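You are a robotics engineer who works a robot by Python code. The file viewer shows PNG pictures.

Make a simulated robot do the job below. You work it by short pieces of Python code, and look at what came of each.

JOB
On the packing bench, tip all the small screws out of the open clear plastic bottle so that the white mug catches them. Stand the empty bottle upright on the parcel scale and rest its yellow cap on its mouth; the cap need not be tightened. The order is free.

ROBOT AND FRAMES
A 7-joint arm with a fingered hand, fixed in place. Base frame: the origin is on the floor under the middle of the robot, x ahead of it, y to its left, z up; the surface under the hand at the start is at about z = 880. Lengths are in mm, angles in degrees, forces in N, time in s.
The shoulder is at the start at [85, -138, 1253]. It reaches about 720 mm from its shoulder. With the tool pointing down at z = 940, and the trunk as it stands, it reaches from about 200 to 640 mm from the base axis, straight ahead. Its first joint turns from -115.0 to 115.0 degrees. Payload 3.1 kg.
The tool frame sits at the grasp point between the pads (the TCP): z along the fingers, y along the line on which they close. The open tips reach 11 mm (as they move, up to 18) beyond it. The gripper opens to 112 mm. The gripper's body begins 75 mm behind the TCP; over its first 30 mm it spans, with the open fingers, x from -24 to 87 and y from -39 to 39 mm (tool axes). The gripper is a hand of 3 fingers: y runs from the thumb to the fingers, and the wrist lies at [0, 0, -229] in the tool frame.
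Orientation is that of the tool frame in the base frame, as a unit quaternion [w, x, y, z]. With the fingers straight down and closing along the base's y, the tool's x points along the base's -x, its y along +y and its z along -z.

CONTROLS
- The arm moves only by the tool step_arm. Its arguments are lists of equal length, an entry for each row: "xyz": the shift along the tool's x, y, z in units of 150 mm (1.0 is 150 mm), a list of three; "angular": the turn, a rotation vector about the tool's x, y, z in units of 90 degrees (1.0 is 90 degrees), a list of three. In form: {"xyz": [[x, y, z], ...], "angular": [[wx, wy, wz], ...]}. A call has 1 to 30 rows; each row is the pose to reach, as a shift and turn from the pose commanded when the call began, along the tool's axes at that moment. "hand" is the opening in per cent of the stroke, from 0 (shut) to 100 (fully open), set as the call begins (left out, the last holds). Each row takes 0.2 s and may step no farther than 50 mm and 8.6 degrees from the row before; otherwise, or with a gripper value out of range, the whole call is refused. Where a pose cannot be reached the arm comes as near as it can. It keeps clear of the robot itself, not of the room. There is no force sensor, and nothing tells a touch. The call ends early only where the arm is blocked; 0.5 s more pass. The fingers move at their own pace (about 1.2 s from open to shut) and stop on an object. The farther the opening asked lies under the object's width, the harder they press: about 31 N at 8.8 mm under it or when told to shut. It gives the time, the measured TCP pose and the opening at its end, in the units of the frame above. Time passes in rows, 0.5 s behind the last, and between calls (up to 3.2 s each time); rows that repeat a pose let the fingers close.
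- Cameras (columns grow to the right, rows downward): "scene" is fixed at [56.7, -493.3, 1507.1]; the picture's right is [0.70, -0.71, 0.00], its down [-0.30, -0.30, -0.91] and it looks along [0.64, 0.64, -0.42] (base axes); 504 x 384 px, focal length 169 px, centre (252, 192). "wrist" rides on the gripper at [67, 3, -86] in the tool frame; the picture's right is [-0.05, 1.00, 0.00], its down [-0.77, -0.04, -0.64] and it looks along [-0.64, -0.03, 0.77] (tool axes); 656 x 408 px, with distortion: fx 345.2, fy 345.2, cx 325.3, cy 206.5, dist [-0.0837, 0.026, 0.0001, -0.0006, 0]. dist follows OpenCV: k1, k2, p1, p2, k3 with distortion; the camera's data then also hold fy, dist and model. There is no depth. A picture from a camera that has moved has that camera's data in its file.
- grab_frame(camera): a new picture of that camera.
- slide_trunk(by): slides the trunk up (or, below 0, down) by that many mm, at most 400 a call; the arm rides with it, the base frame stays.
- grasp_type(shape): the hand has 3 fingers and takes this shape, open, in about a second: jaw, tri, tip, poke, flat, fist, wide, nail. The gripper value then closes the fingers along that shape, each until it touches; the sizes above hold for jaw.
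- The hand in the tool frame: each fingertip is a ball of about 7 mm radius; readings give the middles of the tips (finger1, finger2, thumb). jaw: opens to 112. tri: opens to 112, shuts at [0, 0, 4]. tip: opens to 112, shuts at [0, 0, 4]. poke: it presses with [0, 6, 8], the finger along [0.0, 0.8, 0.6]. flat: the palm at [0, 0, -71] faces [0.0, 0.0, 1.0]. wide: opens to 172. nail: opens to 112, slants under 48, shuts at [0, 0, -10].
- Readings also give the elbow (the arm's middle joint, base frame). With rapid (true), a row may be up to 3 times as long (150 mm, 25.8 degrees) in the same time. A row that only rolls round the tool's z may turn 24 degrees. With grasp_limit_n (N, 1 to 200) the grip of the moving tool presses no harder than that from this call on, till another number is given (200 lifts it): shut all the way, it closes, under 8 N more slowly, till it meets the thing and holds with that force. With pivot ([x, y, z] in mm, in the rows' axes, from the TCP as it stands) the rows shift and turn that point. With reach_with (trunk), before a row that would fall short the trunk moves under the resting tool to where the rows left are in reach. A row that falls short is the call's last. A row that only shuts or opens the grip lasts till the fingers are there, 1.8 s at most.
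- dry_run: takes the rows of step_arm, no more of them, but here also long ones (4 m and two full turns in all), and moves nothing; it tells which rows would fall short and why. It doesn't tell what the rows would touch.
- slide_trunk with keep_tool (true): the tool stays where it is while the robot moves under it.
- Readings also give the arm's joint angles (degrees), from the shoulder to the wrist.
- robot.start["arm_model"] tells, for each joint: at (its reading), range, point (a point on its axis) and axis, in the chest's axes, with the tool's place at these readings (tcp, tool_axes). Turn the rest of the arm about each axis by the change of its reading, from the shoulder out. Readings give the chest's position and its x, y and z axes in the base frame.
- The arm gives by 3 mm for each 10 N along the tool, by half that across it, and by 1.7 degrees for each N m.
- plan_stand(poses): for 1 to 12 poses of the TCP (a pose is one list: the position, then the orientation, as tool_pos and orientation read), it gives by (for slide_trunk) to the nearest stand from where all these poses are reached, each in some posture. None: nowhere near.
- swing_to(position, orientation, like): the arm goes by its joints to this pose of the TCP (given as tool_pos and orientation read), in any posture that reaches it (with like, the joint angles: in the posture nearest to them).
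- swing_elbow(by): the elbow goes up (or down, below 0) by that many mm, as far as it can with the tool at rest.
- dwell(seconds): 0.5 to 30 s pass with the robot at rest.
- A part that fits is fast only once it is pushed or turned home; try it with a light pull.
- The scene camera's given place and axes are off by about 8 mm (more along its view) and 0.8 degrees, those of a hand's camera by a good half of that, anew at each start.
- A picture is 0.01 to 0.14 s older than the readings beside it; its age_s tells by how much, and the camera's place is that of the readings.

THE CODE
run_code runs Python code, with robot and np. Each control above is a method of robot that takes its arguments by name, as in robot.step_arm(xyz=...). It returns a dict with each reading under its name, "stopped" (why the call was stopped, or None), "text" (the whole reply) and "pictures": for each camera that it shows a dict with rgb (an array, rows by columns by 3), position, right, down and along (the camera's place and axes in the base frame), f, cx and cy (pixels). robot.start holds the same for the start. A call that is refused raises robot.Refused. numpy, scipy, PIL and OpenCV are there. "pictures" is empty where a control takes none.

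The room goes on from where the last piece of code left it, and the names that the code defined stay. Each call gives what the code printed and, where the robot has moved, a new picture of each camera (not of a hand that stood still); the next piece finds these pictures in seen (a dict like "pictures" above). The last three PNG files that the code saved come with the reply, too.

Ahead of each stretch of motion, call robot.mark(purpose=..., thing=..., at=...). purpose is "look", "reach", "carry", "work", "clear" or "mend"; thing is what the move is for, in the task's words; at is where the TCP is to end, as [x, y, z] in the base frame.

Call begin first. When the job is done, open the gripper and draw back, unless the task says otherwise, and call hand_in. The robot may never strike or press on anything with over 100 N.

Request:
begin()

```text
The code runs in /workdir/runs/start0.
t: 0.0
tool_pos: [276.1, -318.9, 1345.1]
orientation: [0.001, 0.001, 1.0, 0.0]
grip_width: 112.1
shape: jaw
fingertips: [[9.9, 61.7, 5.0], [-9.7, 62.0, 5.1], [-0.1, -63.0, 4.3]]
joint angles: [79.7, -36.5, 2.3, 79.1, 0.0, 98.6, -133.3]
elbow: [115.6, -163.5, 1505.6]
trunk travel left (down, up): [-850.0, 140.0]
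chest position: [-1.0, -0.8, 1272.8]
chest axes: [[1.0, 0.0004, 0.0001], [-0.0004, 1.0, 0.0009], [-0.0001, -0.0009, 1.0]]
at 0 s; pictures: scene, wrist
```

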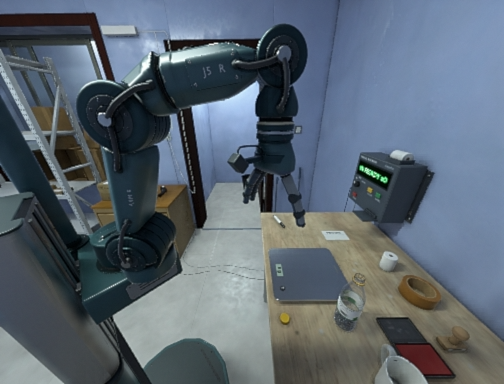

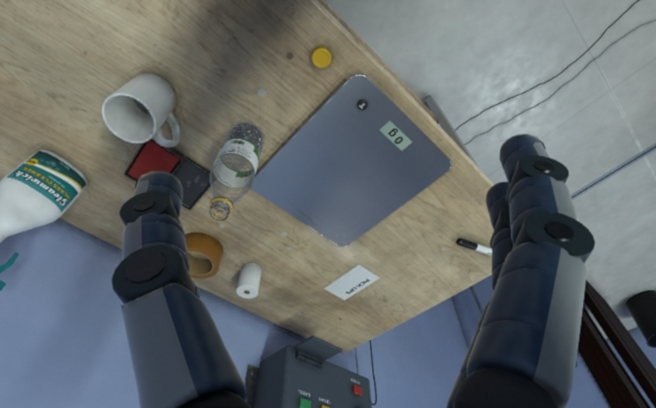

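```python
import cv2, json
from PIL import Image
s=robot.start
for k,v in s.items():
    if k not in('pictures',): print(k,v)
for c,p in s['pictures'].items():
    print(c,{k:v for k,v in p.items() if k!='rgb'})
    Image.fromarray(p['rgb']).resize((p['rgb'].shape[1]*3,p['rgb'].shape[0]*3),Image.LANCZOS).save(f'{c}0.png')
```

```text
stopped None
text t: 0.0
tool_pos: [276.1, -318.9, 1345.1]
orientation: [0.001, 0.001, 1.0, 0.0]
grip_width: 112.1
shape: jaw
fingertips: [[9.9, 61.7, 5.0], [-9.7, 62.0, 5.1], [-0.1, -63.0, 4.3]]
joint angles: [79.7, -36.5, 2.3, 79.1, 0.0, 98.6, -133.3]
elbow: [115.6, -163.5, 1505.6]
trunk travel left (down, up): [-850.0, 140.0]
chest position: [-1.0, -0.8, 1272.8]
chest axes: [[1.0, 0.0004, 0.0001], [-0.0004, 1.0, 0.0009], [-0.0001, -0.0009, 1.0]]
t 0.0
tool_pos [276.1, -318.9, 1345.1]
orientation [0.001, 0.001, 1.0, 0.0]
grip_width 112.1
shape jaw
fingertips [[9.9, 61.7, 5.0], [-9.7, 62.0, 5.1], [-0.1, -63.0, 4.3]]
joint angles [79.7, -36.5, 2.3, 79.1, 0.0, 98.6, -133.3]
elbow [115.6, -163.5, 1505.6]
trunk travel left (down, up) [-850.0, 140.0]
chest position [-1.0, -0.8, 1272.8]
chest axes [[1.0, 0.0004, 0.0001], [-0.0004, 1.0, 0.0009], [-0.0001, -0.0009, 1.0]]
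arm_model {'at': [79.7, -36.45, 2.32, 79.1, 0.0, 98.57, -133.27], 'range': [[-112.0, 112.0], [-135.0, 135.0], [-18.0, 155.0], [2.0, 147.0], [-164.0, 164.0], [-115.0, 115.0], [-172.0, 172.0]], 'point': [[60.1, 1.1, -99.9], [85.1, -136.6, -19.8], [85.1, -136.6, 0.2], [116.4, -165.8, 234.2], [165.1, -211.6, 278.1], [276.4, -316.2, 301.3], [276.4, -316.3, 231.3]], 'axis': [[-0.0001, -0.0009, -1.0], [-0.0001, -0.0009, -1.0], [0.6852, 0.7284, -0.0007], [0.6852, 0.7284, -0.0007], [0.7203, -0.6774, 0.1497], [0.6852, 0.7284, -0.0007], [0.0, -0.001, -1.0]], 'slides': [False, False, False, False, False, False, False], 'tcp': [276.4, -316.5, 72.5], 'tool_axes': [[-1.0, -0.0004, 0.0], [-0.0004, 1.0, -0.001], [0.0, -0.001, -1.0]]}
scene {'position': array([  56.7, -493.3, 1507.1]), 'right': array([ 0.705 , -0.7092,  0.    ]), 'down': array([-0.2984, -0.2966, -0.9072]), 'along': array([ 0.6434,  0.6396, -0.4207]), 'f': 168.9, 'cx': 252.0, 'cy': 192.0, 'age_s': 0.076}
wrist {'position': array([ 210.3, -315.2, 1432.1]), 'right': array([0.0453, 0.9989, 0.0014]), 'down': array([ 0.7713, -0.0358,  0.6355]), 'along': array([ 0.6349, -0.0276, -0.7722]), 'f': 345.2, 'cx': 325.3, 'cy': 206.5, 'fy': 345.2, 'dist': array([-0.0837,  0.026 ,  0.0001, -0.0006,  0.    ]), 'model': 'radial', 'age_s': 0.087}
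at 0 s; pictures: scene0.png, wrist0.png
```

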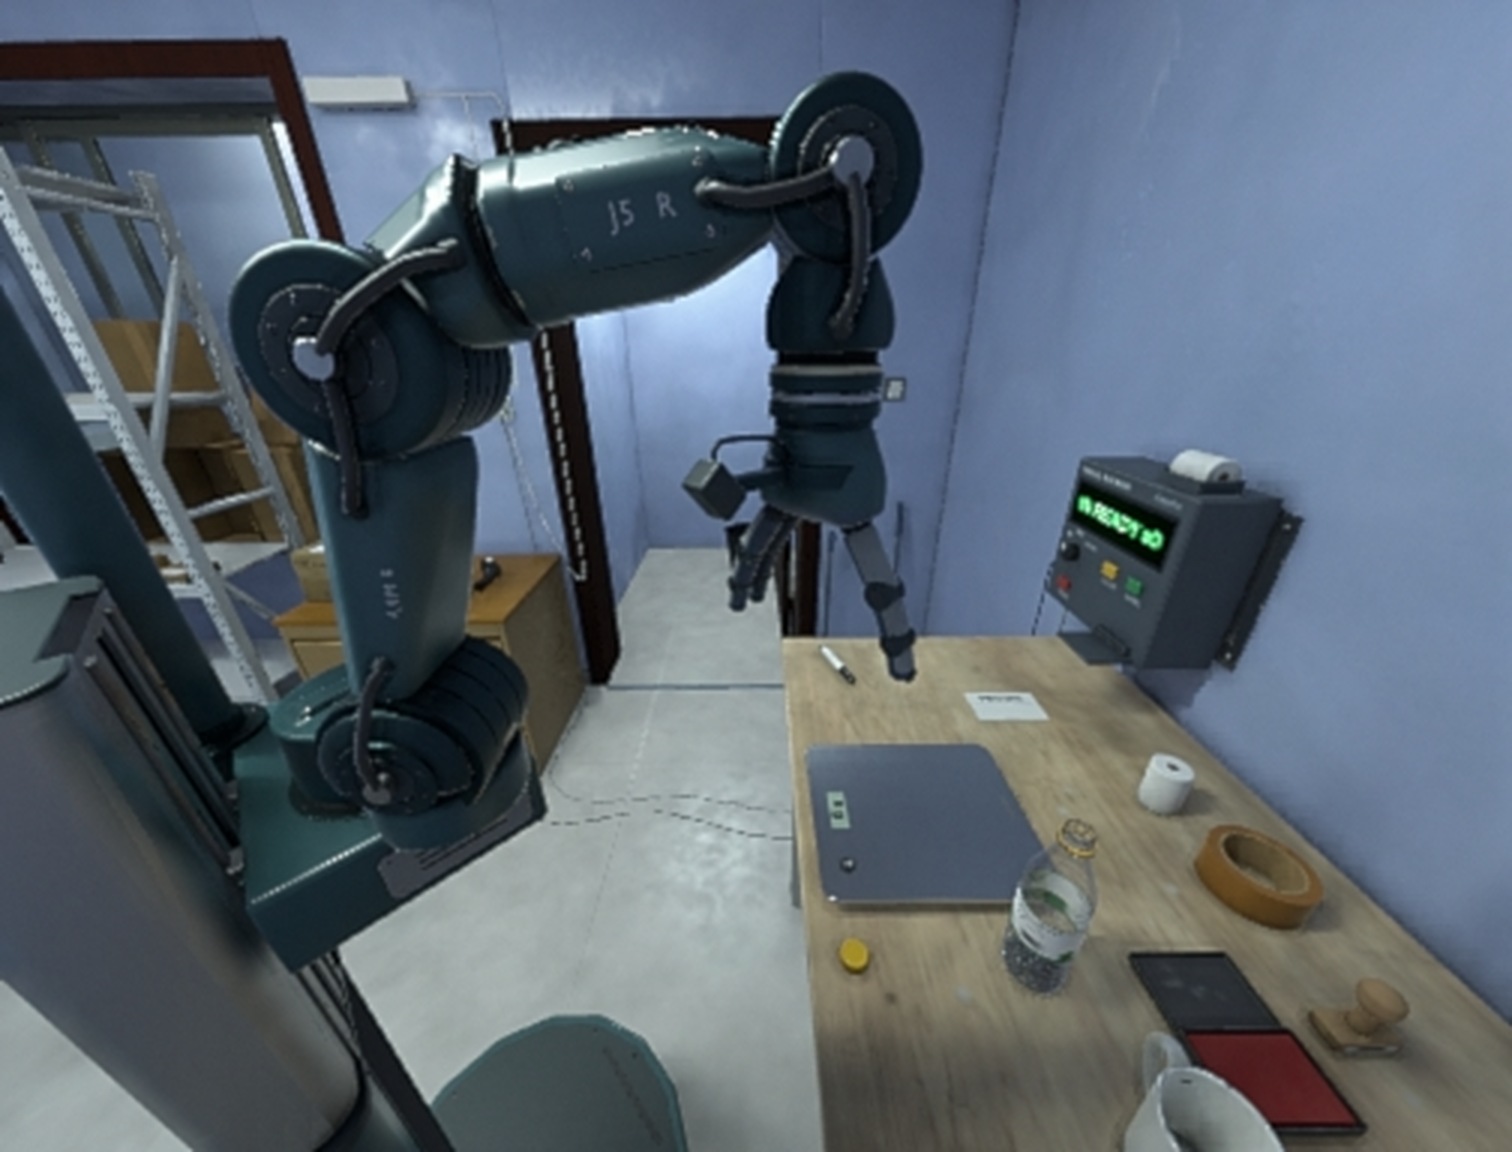

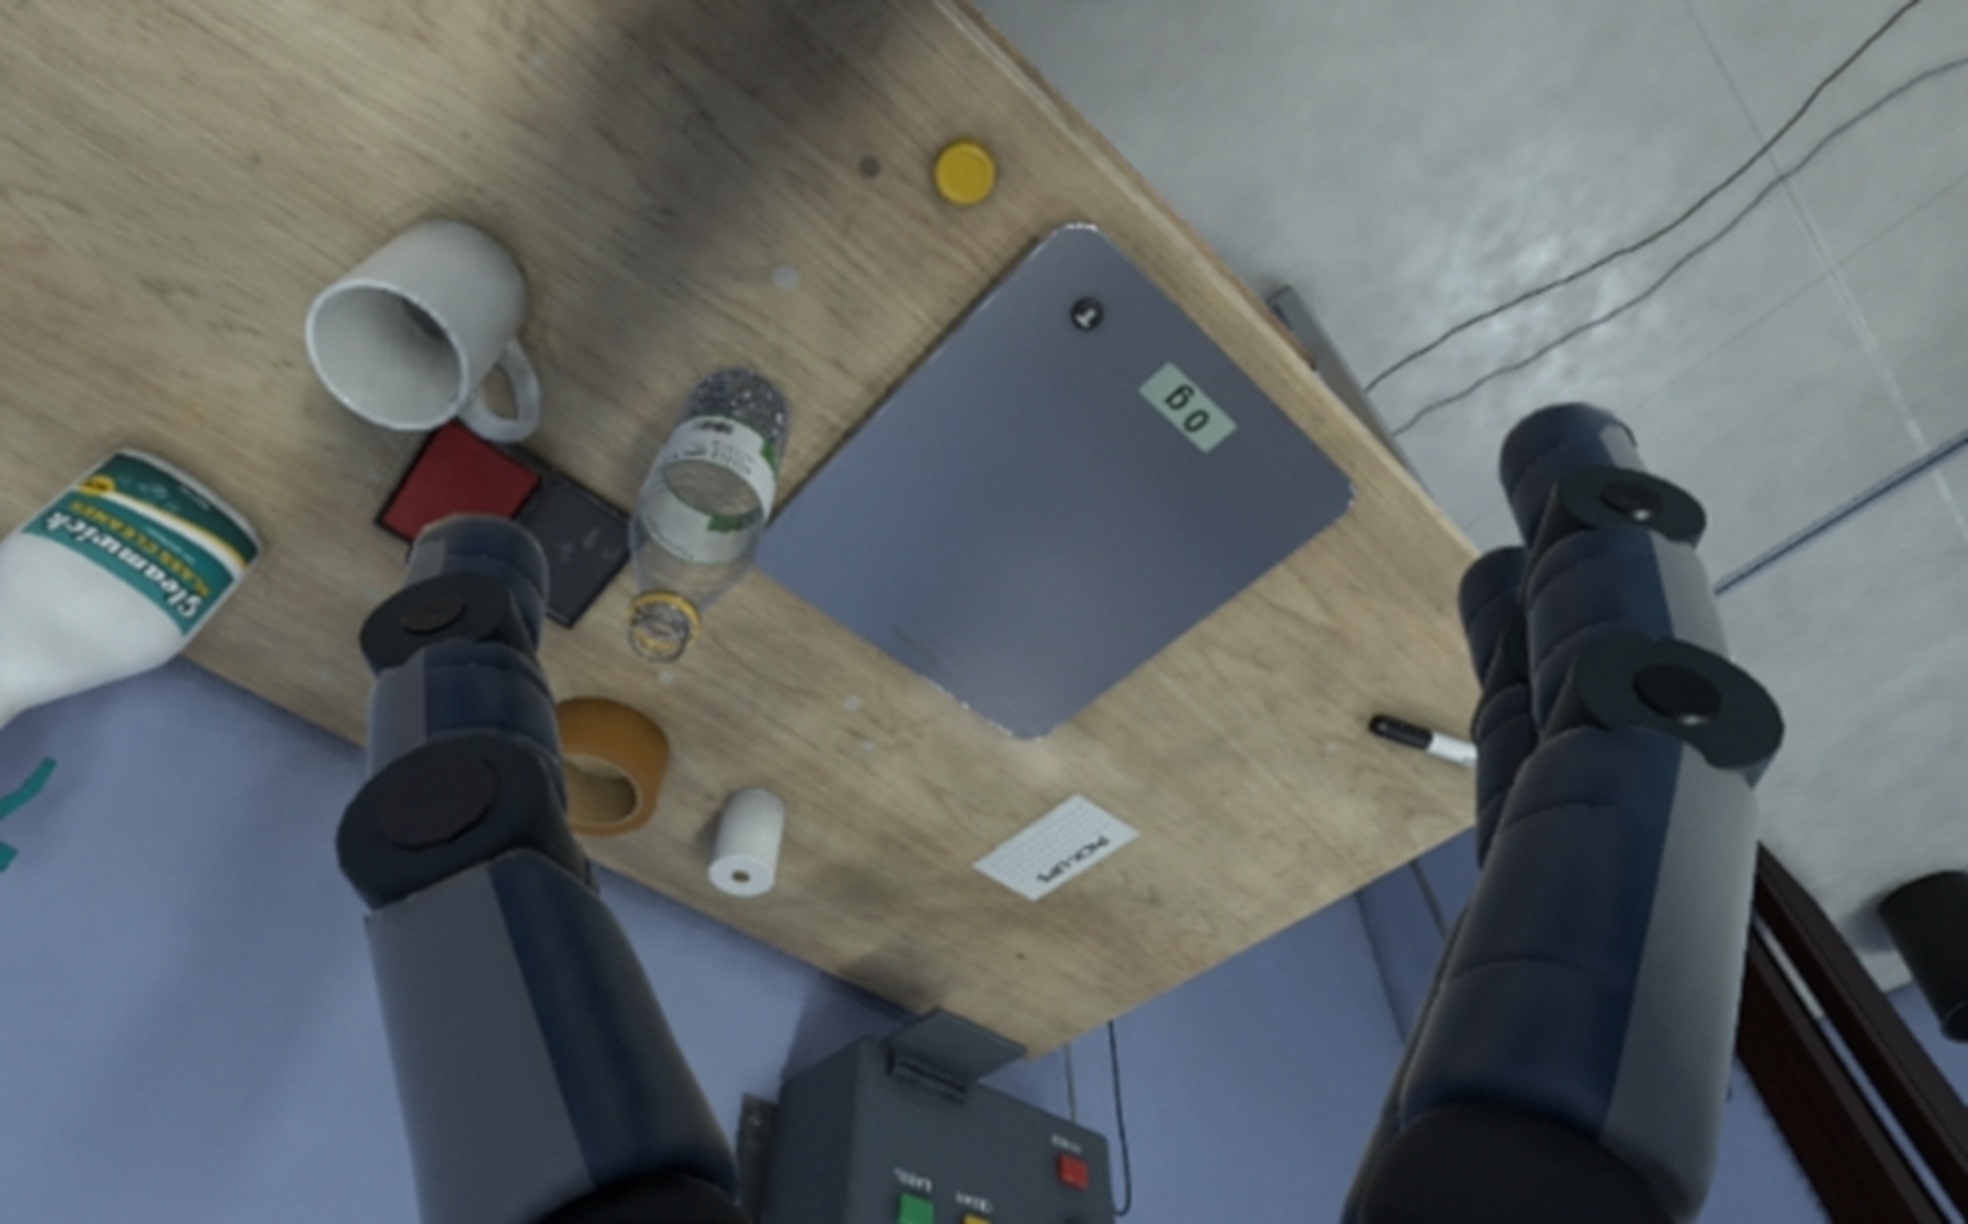

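```python
from scipy.spatial.transform import Rotation as Rot, Slerp
from scipy.optimize import least_squares
np.set_printoptions(precision=2,suppress=True,linewidth=160)
def ray(p,u,v):
    if 'dist' in p:
        K=np.array([[p['f'],0,p['cx']],[0,p.get('fy',p['f']),p['cy']],[0,0,1.]])
        x,y=cv2.undistortPoints(np.array([[[u,v]]],float),K,np.array(p['dist'],float))[0,0]
    else: x,y=(u-p['cx'])/p['f'],(v-p['cy'])/p['f']
    d=x*np.array(p['right'])+y*np.array(p['down'])+np.array(p['along'])
    return np.array(p['position'],float),d/np.linalg.norm(d)
def onz(p,u,v,z):
    o,d=ray(p,u,v); return o+d*(z-o[2])/d[2]
def proj(p,X):
    X=np.atleast_2d(X)-p['position']
    x=X@p['right']/(X@p['along']); y=X@p['down']/(X@p['along'])
    if 'dist' in p:
        k1,k2,p1,p2,k3=p['dist']; r2=x*x+y*y; g=1+k1*r2+k2*r2*r2+k3*r2**3
        x,y=x*g+2*p1*x*y+p2*(r2+2*x*x), y*g+p1*(r2+2*y*y)+2*p2*x*y
    return np.c_[p['cx']+p['f']*x,p['cy']+p.get('fy',p['f'])*y]
def tri(*obs):
    A=np.zeros((3,3));b=np.zeros(3);rs=[ray(*o) for o in obs]
    for o,d in rs:
        M=np.eye(3)-np.outer(d,d);A+=M;b+=M@o
    X=np.linalg.solve(A,b)
    return X,[round(float(np.linalg.norm(np.cross(X-o,d))),1) for o,d in rs]
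def crop(p,box,name,s=8,pts=None,grid=10):
    x0,y0,x1,y1=box
    im=cv2.resize(np.ascontiguousarray(p['rgb'][y0:y1,x0:x1]),None,fx=s,fy=s,interpolation=cv2.INTER_CUBIC)
    im=im.astype(np.uint8).copy()
    if grid:
      for x in range((x0//grid+1)*grid,x1,grid):
        X=int((x-x0+.5)*s);cv2.line(im,(X,0),(X,8),(255,0,0),1);cv2.putText(im,str(x),(X-12,20),0,.4,(255,0,0),1)
      for y in range((y0//grid+1)*grid,y1,grid):
        Y=int((y-y0+.5)*s);cv2.line(im,(0,Y),(8,Y),(255,0,0),1);cv2.putText(im,str(y),(10,Y+4),0,.4,(255,0,0),1)
    if pts is not None:
        for u,v in pts: cv2.circle(im,(int((u-x0+.5)*s),int((v-y0+.5)*s)),1,(255,0,255),-1)
    Image.fromarray(im).save(name)
def avg(cam,n=6):
    ps=[robot.grab_frame(camera=cam)['pictures'][cam] for i in range(n)]
    p=dict(ps[-1]);p['rgb']=np.mean([q['rgb'].astype(float) for q in ps],0).round().astype(np.uint8);return p
S0=avg('scene');W0=avg('wrist')
crop(S0,(260,235,440,384),'a.png',8)
crop(W0,(90,30,290,240),'b.png',6)
crop(W0,(240,30,470,260),'c.png',6)
```

```text
at 0 s; pictures: a.png, b.png, c.png
```

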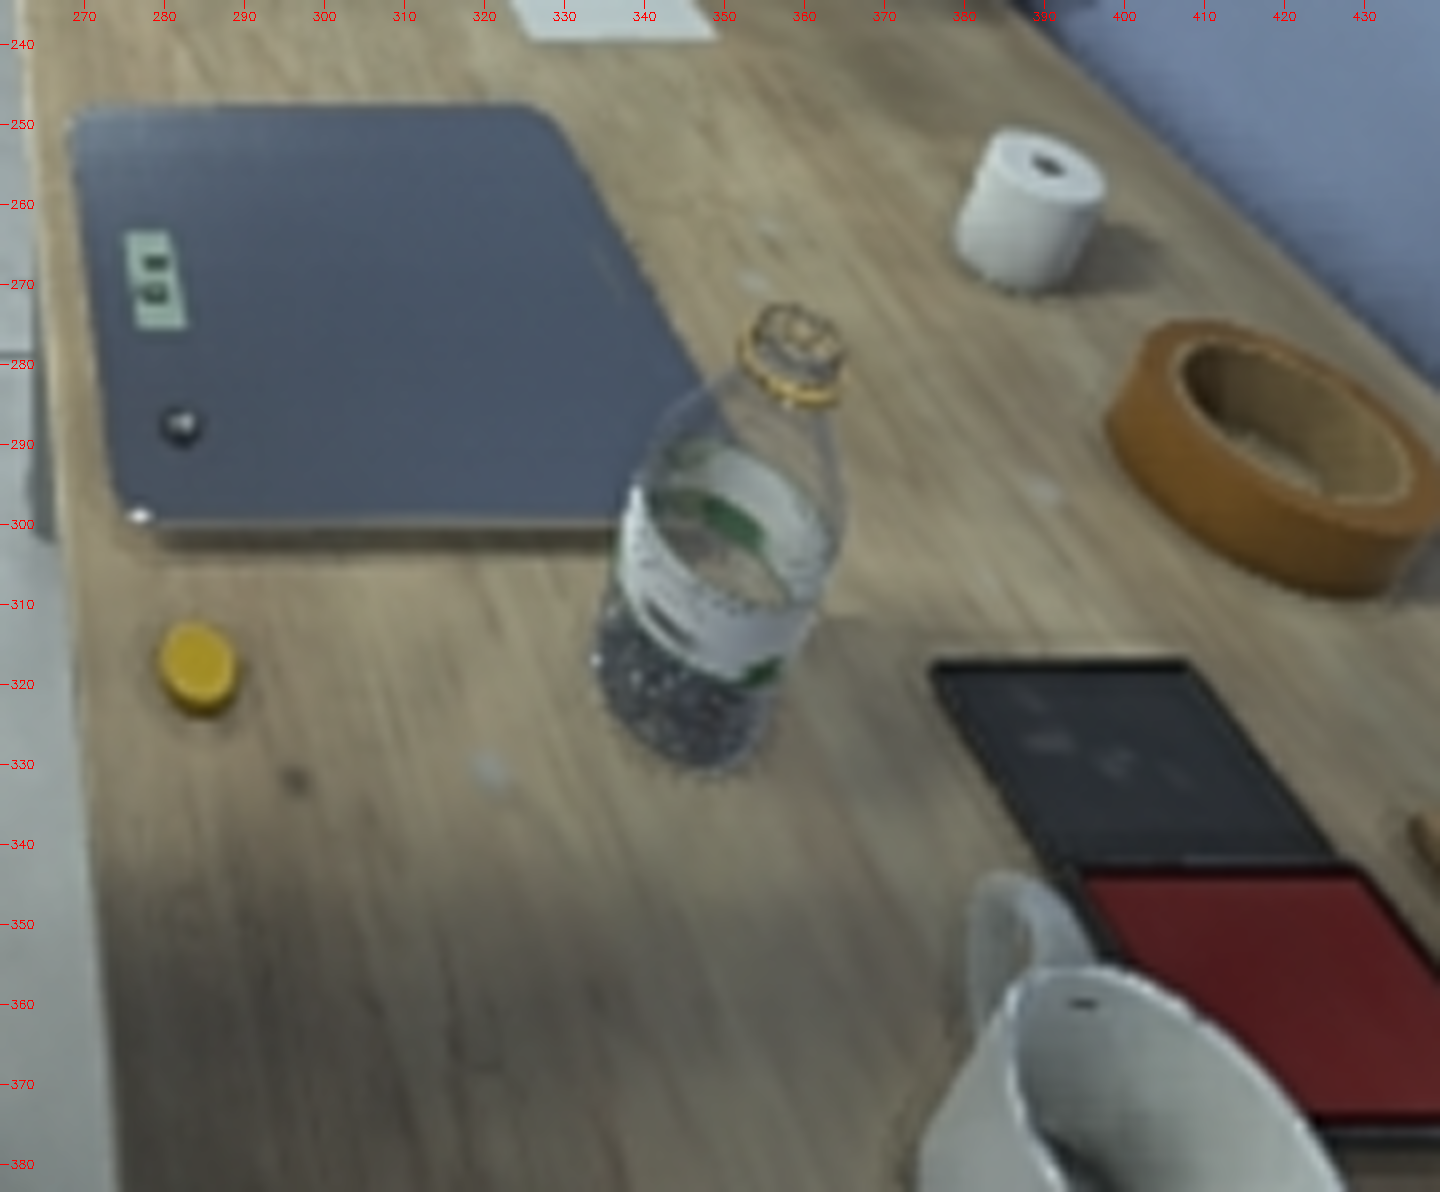

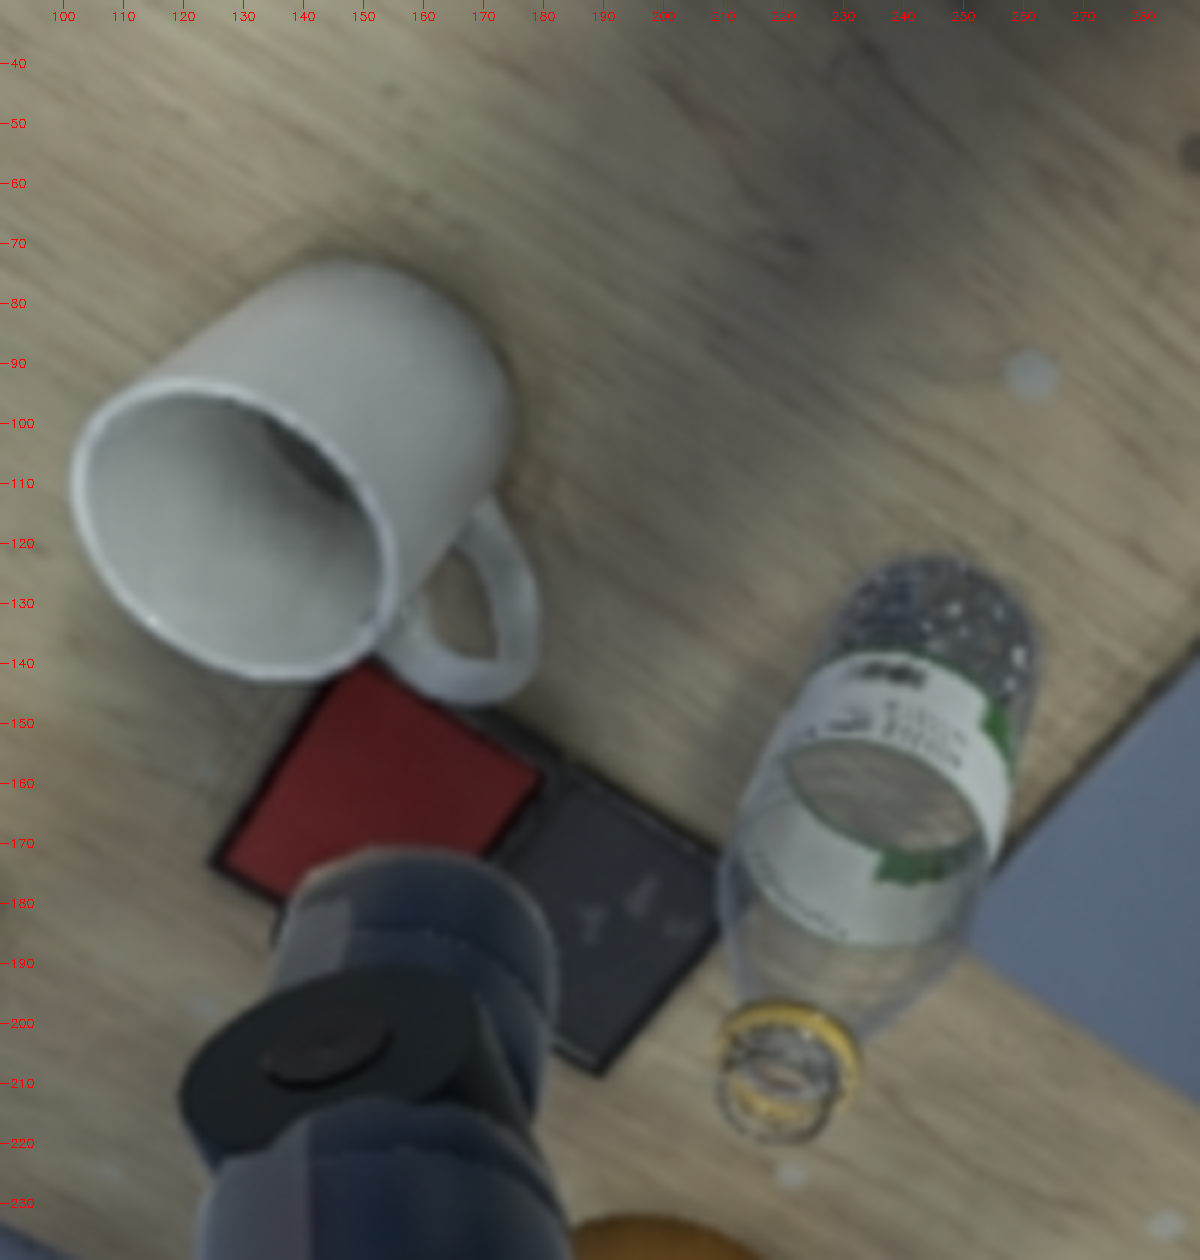

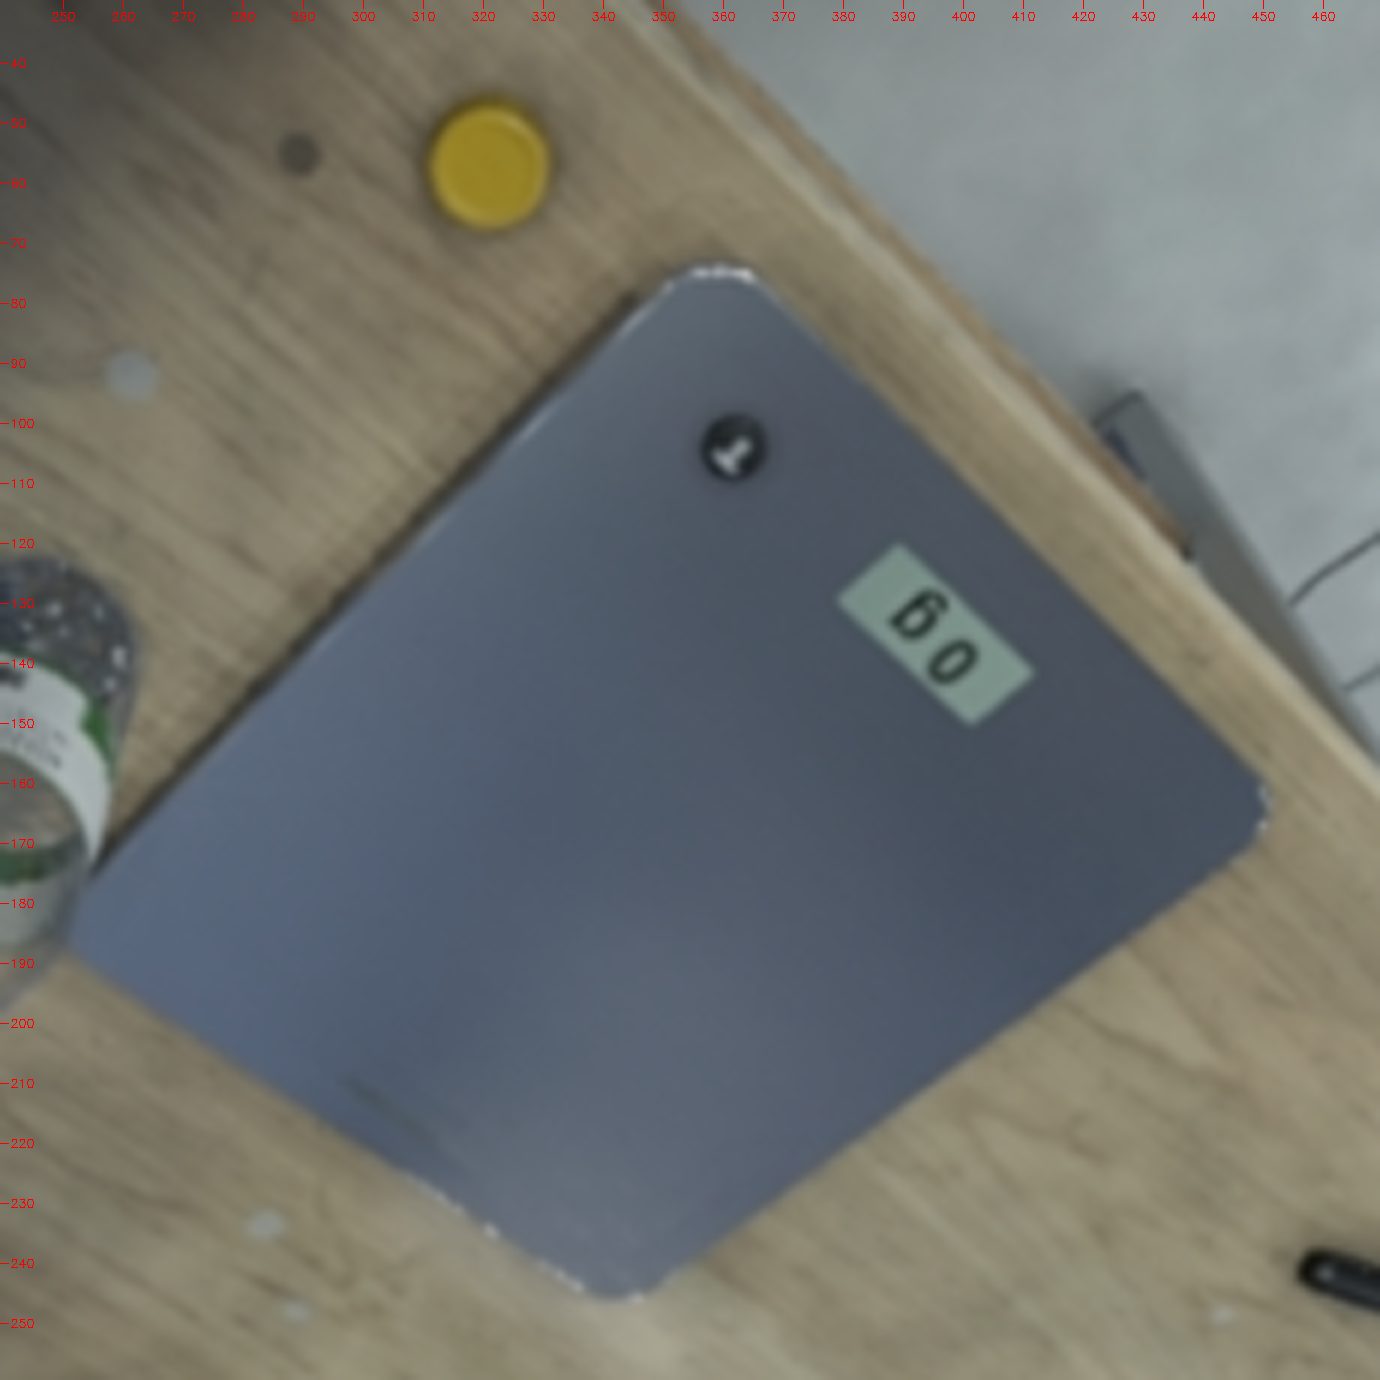

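```python
def cs(X,Y,box,s): return (X/s+box[0]-.5,Y/s+box[1]-.5)
A=lambda X,Y:cs(X,Y,(260,235),8); B=lambda X,Y:cs(X,Y,(90,30),6); C=lambda X,Y:cs(X,Y,(240,30),6)
pairs={'darkspot':(A(294,780),C(299,155)),'greyspot':(A(490,774),C(131,375)),'spot2':(A(755,280),C(265,1226)),'spot3':(A(772,232),C(296,1311)),
'spot4':(A(1045,492),B(792,1175)),
'cap':(A(198,662),C(490,170)),'T':(A(182,425),C(734,448)),'disp1':(A(125,233),C(1036,673)),'disp2':(A(170,232),C(972,726)),'disp3':(A(187,328),C(836,598)),'disp4':(A(137,329),C(899,543)),
'mouth':(A(799,338),B(775,1098)),'ring':(A(793,366),B(787,1063)),'padcorner':(A(1188,660),B(600,1078)),'red':(A(1087,877),B(543,776)),
'roll':(A(1047,165),(740/3-.33,876/3-.33))}
for k,(a,b) in pairs.items():
    X,e=tri((S0,*a),(W0,*b)); print(k,X,e,'| on880 S',onz(S0,*a,880),'W',onz(W0,*b,880))
```

```text
darkspot [ 364.39 -379.45  878.1 ] [4.3, 4.3] | on880 S [ 367.27 -382.1   880.  ] W [ 360.3  -376.59  880.  ]
greyspot [ 423.   -433.15  873.4 ] [4.9, 4.9] | on880 S [ 423.93 -436.21  880.  ] W [ 416.16 -428.77  880.  ]
spot2 [ 750.03 -434.51  876.36] [6.3, 6.3] | on880 S [ 754.79 -436.55  880.  ] W [ 738.41 -430.74  880.  ]
spot3 [ 808.49 -430.13  863.95] [5.7, 5.7] | on880 S [ 797.91 -433.02  880.  ] W [ 784.   -424.41  880.  ]
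spot4 [ 721.32 -570.91  871.77] [5.5, 5.5] | on880 S [ 720.23 -572.07  880.  ] W [ 706.91 -563.74  880.  ]
cap [ 367.49 -330.27  889.18] [4.4, 4.4] | on880 S [ 375.99 -330.29  880.  ] W [ 366.48 -327.8   880.  ]
T [ 438.48 -269.02  905.97] [5.1, 5.1] | on880 S [ 459.89 -261.97  880.  ] W [ 445.11 -263.68  880.  ]
disp1 [ 508.93 -180.78  907.26] [4.8, 4.8] | on880 S [ 534.28 -168.84  880.  ] W [ 519.88 -171.17  880.  ]
disp2 [ 526.46 -197.79  907.04] [5.3, 5.3] | on880 S [ 553.15 -186.8   880.  ] W [ 537.54 -188.95  880.  ]
disp3 [ 484.34 -239.41  905.28] [5.1, 5.1] | on880 S [ 507.44 -231.17  880.  ] W [ 492.64 -232.91  880.  ]
disp4 [ 466.94 -222.23  905.55] [3.8, 3.8] | on880 S [ 488.13 -212.61  880.  ] W [ 475.82 -215.53  880.  ]
mouth [ 505.3  -472.77 1084.31] [4.3, 4.3] | on880 S [ 731.02 -464.72  880.  ] W [ 670.17 -561.02  880.  ]
ring [ 507.16 -473.96 1069.43] [4.2, 4.2] | on880 S [ 710.32 -467.43  880.  ] W [ 654.54 -552.91  880.  ]
padcorner [ 665.25 -625.36  880.13] [5.9, 5.9] | on880 S [ 673.24 -628.21  880.  ] W [ 658.2  -621.22  880.  ]
red [ 539.69 -605.75  883.52] [6.2, 6.2] | on880 S [ 549.69 -609.6   880.  ] W [ 535.28 -603.11  880.  ]
roll [ 868.46 -530.54  944.16] [5.9, 5.9] | on880 S [ 972.44 -536.45  880.  ] W [ 944.07 -555.16  880.  ]
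at 0 s; pictures: none, as the robot has not moved
```

```python
def adj(p,d):
    q=dict(p);R=Rot.from_rotvec(np.radians(d[3:6])).as_matrix()
    q['position']=np.array(p['position'])+d[:3]
    for k in('right','down','along'): q[k]=R@np.array(p[k])
    return q
names=list(pairs); flat=['darkspot','greyspot','spot2','spot3','spot4']; sc=['disp1','disp2','disp3','disp4']
X0=np.array([tri((S0,*pairs[k][0]),(W0,*pairs[k][1]))[0] for k in names])
def res(x):
    S=adj(S0,x[:6]);W=adj(W0,x[6:12]);zt,zs=x[12:14];X=x[14:].reshape(-1,3);r=[x[:3]/5,x[3:6]/.5,x[6:9]/2.8,x[9:12]/.3,[(zt-880)/3]]
    for k,P in zip(names,X):
        r+= [(proj(S,P)[0]-pairs[k][0])/.35,(proj(W,P)[0]-pairs[k][1])/.4]
        if k in flat:r.append([(P[2]-zt)/.2])
        if k in sc:r.append([(P[2]-zs)/.2])
    return np.concatenate(r)
o=least_squares(res,np.r_[np.zeros(12),880,905,X0.ravel()]);print(o.x[:14],o.cost)
for k,P in zip(names,o.x[14:].reshape(-1,3)):print(k,P)
Sa=adj(S0,o.x[:6]);Wa=adj(W0,o.x[6:12]);zt=o.x[12]
def circ(c,r,n=90):
    a=np.linspace(0,2*np.pi,n,endpoint=False);return np.c_[c[0]+r*np.cos(a),c[1]+r*np.sin(a),np.full(n,c[2])]
def circres(p,pts,c,r):
    return np.array([np.linalg.norm(onz(p,u,v,c[2])[:2]-c[:2])-r for u,v in pts])
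rimW=[B(*q) for q in [(78,490),(95,425),(190,385),(280,412),(350,478),(391,560),(370,640),(280,676),(190,648),(110,570)]]
rimS=[A(*q) for q in [(1012,1030),(1030,982),(1090,970),(1170,998),(1250,1060),(1320,1150),(1025,1115),(1050,1170)]]
o2=least_squares(lambda x:np.r_[circres(Wa,rimW,x[:3],x[3]),circres(Sa,rimS,x[:3],x[3])],[440,-570,980,40]);print('mug rim',o2.x,o2.fun)
ltW=[B(*q) for q in [(742,835),(775,762),(850,738),(930,765),(985,840),(960,915),(880,948),(790,915)]]
ltS=[A(*q) for q in [(640,500),(665,455),(720,445),(790,485),(828,560),(790,612),(720,595),(665,548)]]
o3=least_squares(lambda x:np.r_[circres(Wa,ltW,x[:3],x[3]),circres(Sa,ltS,x[:3],x[3])],[505,-470,980,30]);print('label top',o3.x,o3.fun)
lbW=[B(*q) for q in [(820,675),(880,652),(950,668),(1000,715),(790,775),(840,830),(920,852),(975,842)]]
lbS=[A(*q) for q in [(622,580),(650,635),(700,675),(750,688),(690,490),(750,520),(790,585)]]
o4=least_squares(lambda x:np.r_[circres(Wa,lbW,x[:3],x[3]),circres(Sa,lbS,x[:3],x[3])],[505,-470,940,30]);print('label bot',o4.x,o4.fun)
print('edge',[onz(Wa,u/3,v/3,880) for u,v in[(965,0),(1480,555)]])
print('spray base',[onz(Wa,u/3,v/3,880) for u,v in[(120,450),(200,480),(262,545)]])
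print('handle',tri((Sa,*A(1005,885)),(Wa,*B(490,690))))
print('scale corners',[onz(Wa,*C(*q),o.x[13]) for q in[(720,240),(1300,812),(620,1320),(40,930)]])
print('stamp',onz(Sa,1360/3,1030/3,885),'tape',onz(Sa,1258/3,865/3,905))
```

```text
[ -0.24   1.63  -2.12   0.28   0.37   0.06   0.08  -0.51   0.89  -0.11  -0.09  -0.   879.74 906.59] 4.7182359974566515
darkspot [ 361.6  -378.2   879.74]
greyspot [ 417.65 -431.07  879.73]
spot2 [ 741.98 -432.54  879.75]
spot3 [ 787.22 -427.13  879.73]
spot4 [ 709.82 -566.26  879.74]
cap [ 364.64 -329.16  890.82]
T [ 435.37 -267.74  906.62]
disp1 [ 506.58 -179.39  906.59]
disp2 [ 523.62 -196.39  906.59]
disp3 [ 480.71 -238.38  906.59]
disp4 [ 464.28 -221.58  906.59]
mouth [ 498.67 -470.3  1088.37]
ring [ 500.54 -471.48 1073.78]
padcorner [ 654.33 -619.66  888.27]
red [ 532.21 -601.13  889.77]
roll [ 849.76 -525.68  953.99]
mug rim [ 412.37 -614.55  970.92   38.22] [-0.36  0.54  1.11  0.81 -1.   -0.17 -0.4  -0.22 -0.92 -1.94 -0.92  0.06  0.01  1.2   1.61  0.66 -0.35  0.27]
label top [ 499.2  -471.39  987.69   31.92] [-0.48 -0.5   0.41  0.07 -0.13 -0.94  0.69  0.02  0.84 -1.86  1.11  1.07 -1.13  0.29  0.36  0.18]
label bot [ 495.78 -468.55  951.87   33.71] [-2.09 -0.36 -0.09 -1.12 -2.81 -4.13 -4.42 -2.51 -3.14  1.12  3.43  3.6   5.69  6.55  0.29]
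edge [array([ 287.19, -324.48,  880.  ]), array([625.7 ,   3.99, 880.  ])]
spray base [array([ 501.99, -875.09,  880.  ]), array([ 526.91, -833.  ,  880.  ]), array([ 579.54, -815.89,  880.  ])]
handle (array([ 465.3 , -572.53,  952.73]), [1.9, 1.9])
scale corners [array([ 379.82, -272.05,  906.59]), array([557.1 , -93.17, 906.59]), array([ 769.42, -302.51,  906.59]), array([ 584.16, -482.31,  906.59])]
stamp [ 659.   -722.99  885.  ] tape [ 795.1  -635.03  905.  ]
at 0 s; pictures: none, as the robot has not moved
```

```python
bc=np.array([499.,-471.])
prof=[(2,30),(20,32),(40,32),(65,32),(108,32),(135,32),(150,30),(165,24),(180,16),(193,16),(208,13.5)]
def bpts(p,c,z0,prof): return np.vstack([proj(p,circ([c[0],c[1],z0+h],r,60)) for h,r in prof])
crop(Sa,(320,262,380,340),'a.png',14,bpts(Sa,bc,880,prof))
crop(Wa,(195,112,280,230),'b.png',10,bpts(Wa,bc,880,prof))
crop(Wa,(195,112,280,230),'c.png',10)
```

```text
at 0 s; pictures: a.png, b.png, c.png
```

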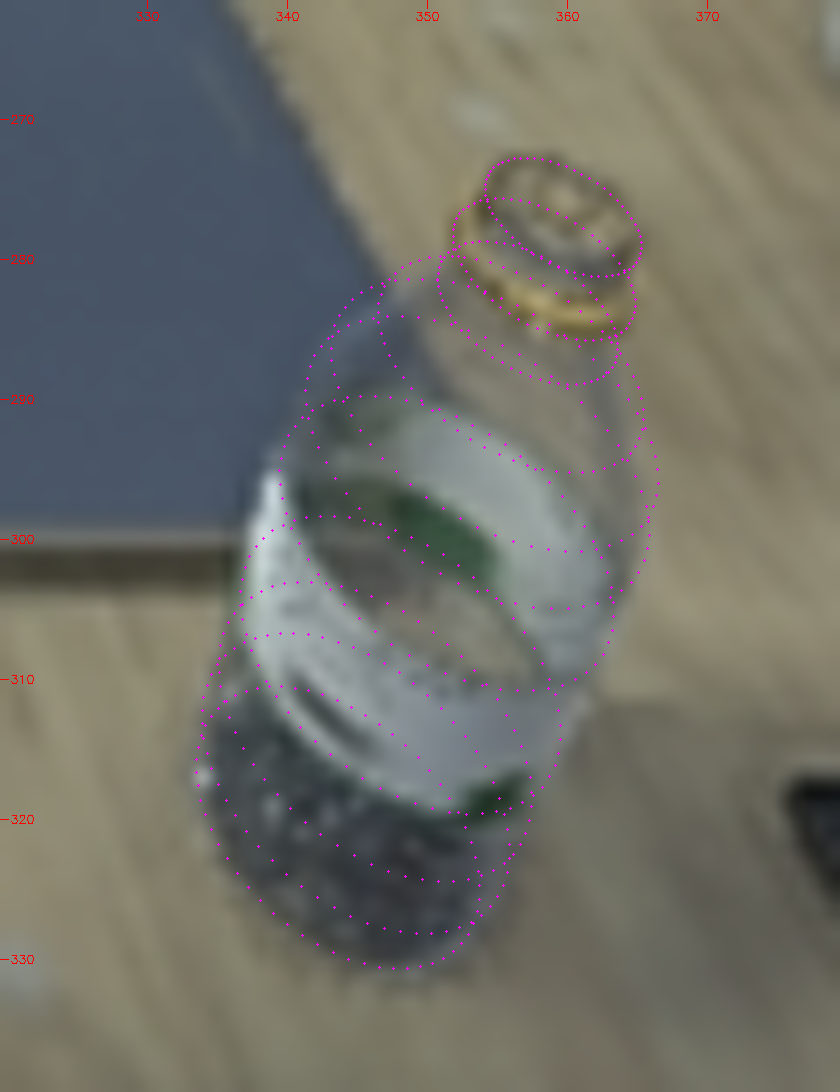

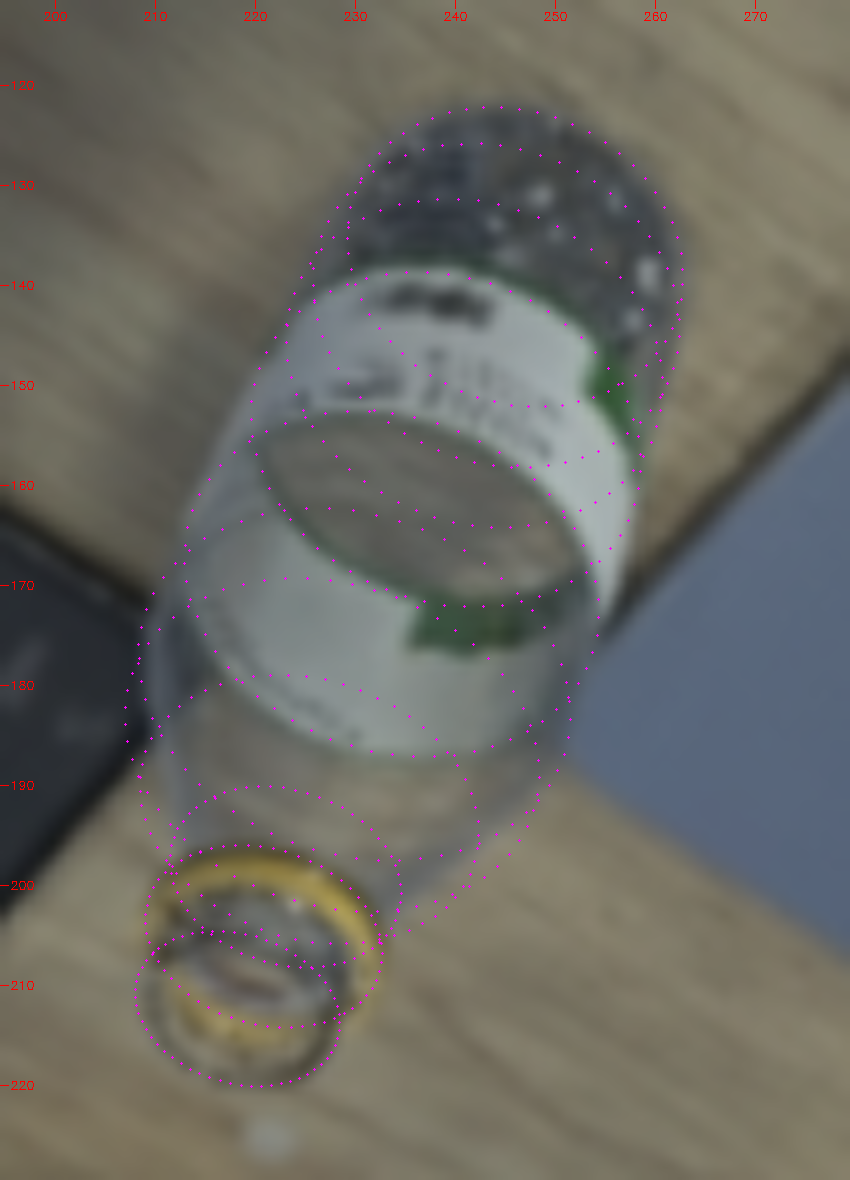

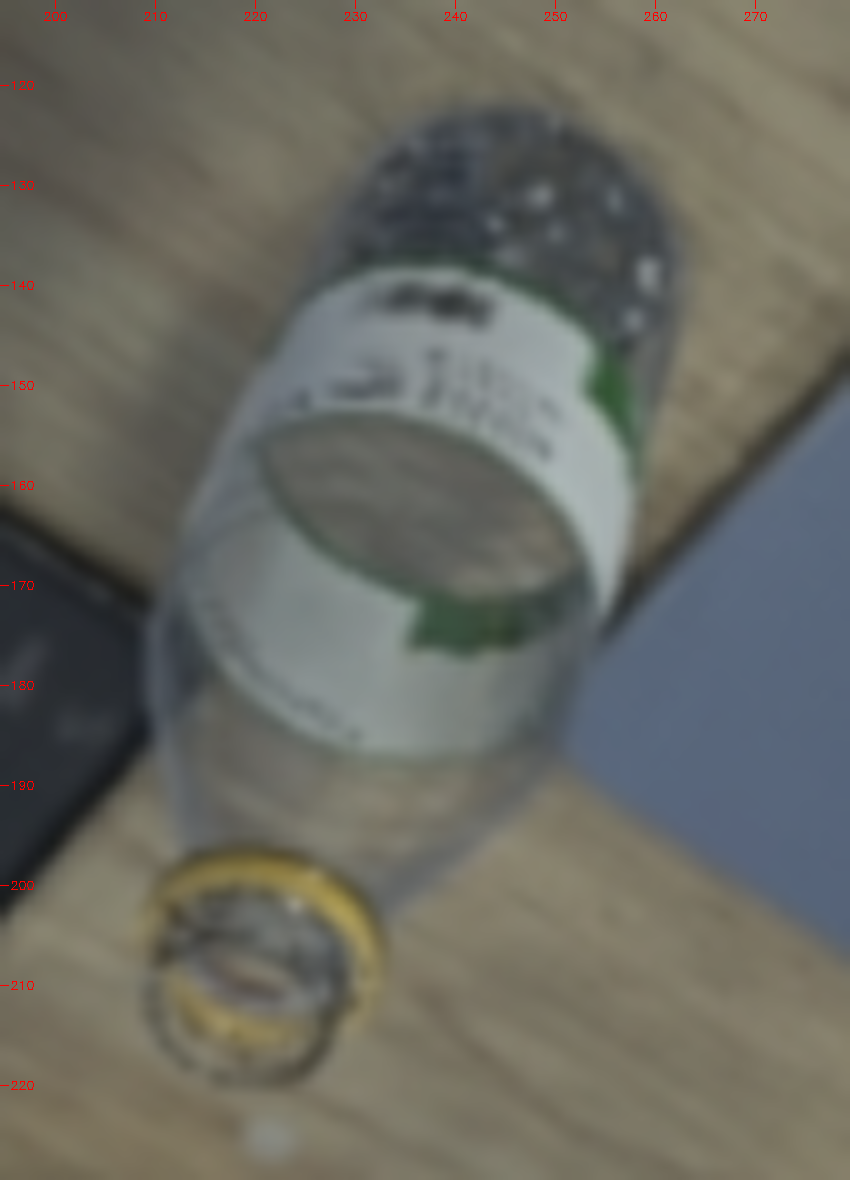

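```python
AM=s['arm_model'];q0=np.array(AM['at']);AX=np.array(AM['axis']);PT=np.array(AM['point']);RG=np.array(AM['range'])
def fk(q,dz=0,full=False):
    R=np.eye(3);t=np.zeros(3);pts=[]
    for i in range(7):
        pts.append(R@PT[i]+t)
        Ri=Rot.from_rotvec(AX[i]/np.linalg.norm(AX[i])*np.radians(q[i]-q0[i])).as_matrix()
        t=t+R@(PT[i]-Ri@PT[i]);R=R@Ri
    off=np.array([-.3,-2.4,1272.6+dz])
    P=R@np.array(AM['tcp'])+t+off;M=R@np.array(AM['tool_axes']).T
    return (P,M,np.array(pts)+off) if full else (P,M)
def ik(P,M,seed,dz=0,w=.02):
    def f(q):
        p,m=fk(q,dz);return np.r_[p-P,np.degrees(Rot.from_matrix(m@M.T).as_rotvec())*4,w*(q-seed)]
    o=least_squares(f,np.clip(seed,RG[:,0]+.1,RG[:,1]-.1),bounds=(RG[:,0],RG[:,1]));return o.x,np.linalg.norm(o.fun[:6])
def quat(M): x,y,z,w=Rot.from_matrix(M).as_quat();return [float(w),float(x),float(y),float(z)]
def mat(q): return Rot.from_quat([q[1],q[2],q[3],q[0]]).as_matrix()
UP=np.array([0,0,1.])
def hdir(az): return np.array([np.cos(np.radians(az)),np.sin(np.radians(az)),0])
def side(az,pitch):
    h=hdir(az);p=np.radians(pitch);z=h*np.cos(p)-UP*np.sin(p);x=-UP*np.cos(p)-h*np.sin(p)
    return np.c_[x,np.cross(z,x),z]
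def down(azx):
    x=hdir(azx);z=-UP;return np.c_[x,np.cross(z,x),z]
def rot(ax,deg): return Rot.from_rotvec(np.array(ax)*np.radians(deg)).as_matrix()
mug=np.array([412.4,-614.5,971.])
PITCH=9;H=105;L=208-H
for dz in(0,-100,-200):
  for az in(-40,-50):
    print('dz',dz,'az',az)
    Mg=side(az,PITCH);G=np.r_[bc,880+H];q=np.array([80,-36,60,100,0,-60,-90.])
    q,e=ik(G-110*hdir(az)+[0,0,15],Mg,q,dz);print(' pre',q,round(e,1))
    q,e=ik(G,Mg,q,dz);print(' grasp',q,round(e,1))
    for th,hh in((45,110),(90,40),(135,8),(175,-8)):
        Rr=rot(hdir(az),th);P=mug+[0,0,hh]-L*(Rr@UP)
        q,e=ik(P,Rr@Mg,q,dz);print(' pour',th,P,q,round(e,1))
    q,e=ik(np.array([550,-295,906.6+H]),side(az+20,PITCH),np.r_[q[:6],-90],dz);print(' scale',q,round(e,1))
    q,e=ik(np.array([365,-329,896]),down(140),np.r_[q[:4],0,60,-90],dz);print(' cap',q,round(e,1))
    q,e=ik(np.array([550,-295,1140]),down(150),q,dz);print(' capon',q,round(e,1))
```

```text
dz 0 az -40
 pre [ 83.51 -48.93  84.41 112.98   5.4  -98.29 -88.32] 0.0
 grasp [ 76.   -36.96  89.52  82.86   0.98 -73.36 -90.09] 0.0
 pour 45 [ 459.22 -558.71 1008.17] [ 83.18 -26.67  91.99  65.94 -25.61 -63.46 -35.19] 0.0
 pour 90 [ 478.61 -535.6  1011.  ] [ 80.84 -26.62  97.09  61.76 -24.71 -70.61   8.72] 0.0
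 pour 135 [ 459.22 -558.71 1051.83] [ 83.12 -26.58  93.92  63.58 -23.56 -75.61  53.54] 0.0
 pour 175 [ 418.17 -607.62 1065.61] [ 84.51 -22.18  95.88  56.51 -23.86 -73.53  95.92] 0.0
 scale [ 69.19 -48.67  80.94 106.    -0.52 -87.94 -90.01] 0.0
 cap [ 80.71 -46.87  68.76  91.39   0.14  19.87 -83.96] 0.0
 capon [ 49.49 -24.35  54.79  46.74   0.05  78.48 -85.15] 0.0
dz 0 az -50
 pre [ 73.63 -50.69  84.48 113.43  26.91 -96.95 -81.86] 0.0
 grasp [ 70.75 -37.22  89.38  83.48  16.92 -74.13 -92.06] 0.0
 pour 45 [ 468.19 -567.68 1008.17] [ 80.15 -29.15  91.79  66.56  -8.31 -62.16 -41.53] 0.0
 pour 90 [ 491.3  -548.29 1011.  ] [ 78.49 -30.15  97.89  59.37  -7.95 -67.42   3.11] 0.0
 pour 135 [ 468.19 -567.68 1051.83] [ 83.15 -33.17  94.36  62.28  -6.61 -73.11  47.32] 0.0
 pour 175 [ 419.28 -608.73 1065.61] [ 87.1  -31.74  94.71  59.72  -6.34 -73.5   87.74] 0.0
 scale [ 73.02 -62.6   81.13 102.24  19.43 -84.16 -88.82] 0.0
 cap [ 88.17 -56.2   70.57  85.92   0.12  23.53 -82.07] 0.0
 capon [ 52.36 -28.04  56.33  43.76   0.05  79.92 -84.33] 0.0
dz -100 az -40
 pre [ 85.83 -52.24  59.14 132.54   6.33 -92.58 -88.66] 0.0
 grasp [ 78.76 -40.7   66.06 103.38   2.02 -70.42 -90.33] 0.0
 pour 45 [ 459.22 -558.71 1008.17] [ 86.69 -31.39  68.75  87.19 -24.72 -61.45 -34.72] 0.0
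 pour 90 [ 478.61 -535.6  1011.  ] [ 85.33 -32.68  72.82  85.97 -23.07 -70.32   8.2 ] 0.0
 pour 135 [ 459.22 -558.71 1051.83] [ 87.29 -32.18  70.36  85.76 -22.25 -74.13  53.56] 0.0
 pour 175 [ 418.17 -607.62 1065.61] [ 89.3  -28.61  71.9   79.95 -22.26 -72.74  95.4 ] 0.0
 scale [ 74.43 -55.7   56.82 121.95   1.26 -79.77 -89.97] 0.0
 cap [ 81.87 -48.35  48.54 101.08   0.09  30.4  -83.6 ] 0.0
 capon [ 31.19  -0.33  57.15  16.87   0.05 105.21 -90.85] 4.7
dz -100 az -50
 pre [ 76.01 -54.05  59.16 132.99  27.67 -91.72 -84.28] 0.0
 grasp [ 73.43 -40.87  65.91 103.98  18.19 -71.34 -93.14] 0.0
 pour 45 [ 468.19 -567.68 1008.17] [ 83.63 -33.8   68.61  87.59  -7.14 -59.97 -41.71] 0.0
 pour 90 [ 491.3  -548.29 1011.  ] [ 83.29 -36.54  73.55  83.75  -6.23 -67.39   2.44] 0.0
 pour 135 [ 468.19 -567.68 1051.83] [ 87.27 -38.59  70.84  84.37  -5.31 -71.63  46.92] 0.0
 pour 175 [ 419.28 -608.73 1065.61] [ 91.48 -37.49  71.19  81.9   -4.95 -72.11  87.24] 0.0
 scale [ 76.71 -67.12  57.4  118.49  20.67 -77.13 -91.42] 0.0
 cap [ 87.45 -55.31  50.2   97.14   0.09  32.67 -82.21] 0.0
 capon [ 31.22  -0.37  57.16  16.85   0.05 105.22 -90.84] 4.7
dz -200 az -40
 pre [ 86.08 -52.58  30.79 143.12   6.64 -74.93 -90.67] 0.0
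 grasp [ 79.42 -41.58  44.15 113.76   2.48 -58.9  -90.9 ] 0.0
 pour 45 [ 459.22 -558.71 1008.17] [ 88.42 -33.68  49.31  96.01 -27.13 -51.78 -29.47] 0.0
 pour 90 [ 478.61 -535.6  1011.  ] [ 88.06 -36.31  52.65  96.69 -23.79 -61.49  11.92] 0.0
 pour 135 [ 459.22 -558.71 1051.83] [ 90.31 -36.17  51.01  94.67 -22.75 -64.29  57.37] 0.0
 pour 175 [ 418.17 -607.62 1065.61] [ 92.76 -33.17  53.13  88.64 -22.67 -63.19  98.95] 0.0
 scale [ 78.99 -61.52  33.37 127.57   2.83 -61.95 -90.88] 0.0
 cap [ 81.56 -47.93  31.91 101.08   0.06  47.03 -83.66] 0.0
 capon [ 30.97  -0.02  45.82  16.5    0.05 110.71 -90.92] 42.5
dz -200 az -50
 pre [ 75.04 -52.67  30.47 144.27  28.11 -76.31 -92.47] 0.0
 grasp [ 73.06 -40.35  43.71 114.9   19.67 -60.65 -97.1 ] 0.0
 pour 45 [ 468.19 -567.68 1008.17] [ 85.09 -35.73  49.1   96.49  -7.54 -49.42 -40.33] 0.0
 pour 90 [ 491.3  -548.29 1011.  ] [ 85.98 -40.05  53.57  94.45  -5.81 -58.12   3.11] 0.0
 pour 135 [ 468.19 -567.68 1051.83] [ 90.22 -42.4   51.67  93.12  -4.77 -61.22  47.45] 0.0
 pour 175 [ 419.28 -608.73 1065.61] [ 94.95 -41.97  52.49  90.06  -4.23 -61.57  87.58] 0.0
 scale [ 80.22 -71.25  34.68 124.33  23.76 -61.54 -98.35] 0.0
 cap [ 85.85 -53.33  33.54  98.11   0.06  48.37 -82.56] 0.0
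 capon [ 30.98  -0.03  45.82  16.5    0.05 110.71 -90.92] 42.5
at 0 s; pictures: none, as the robot has not moved
```

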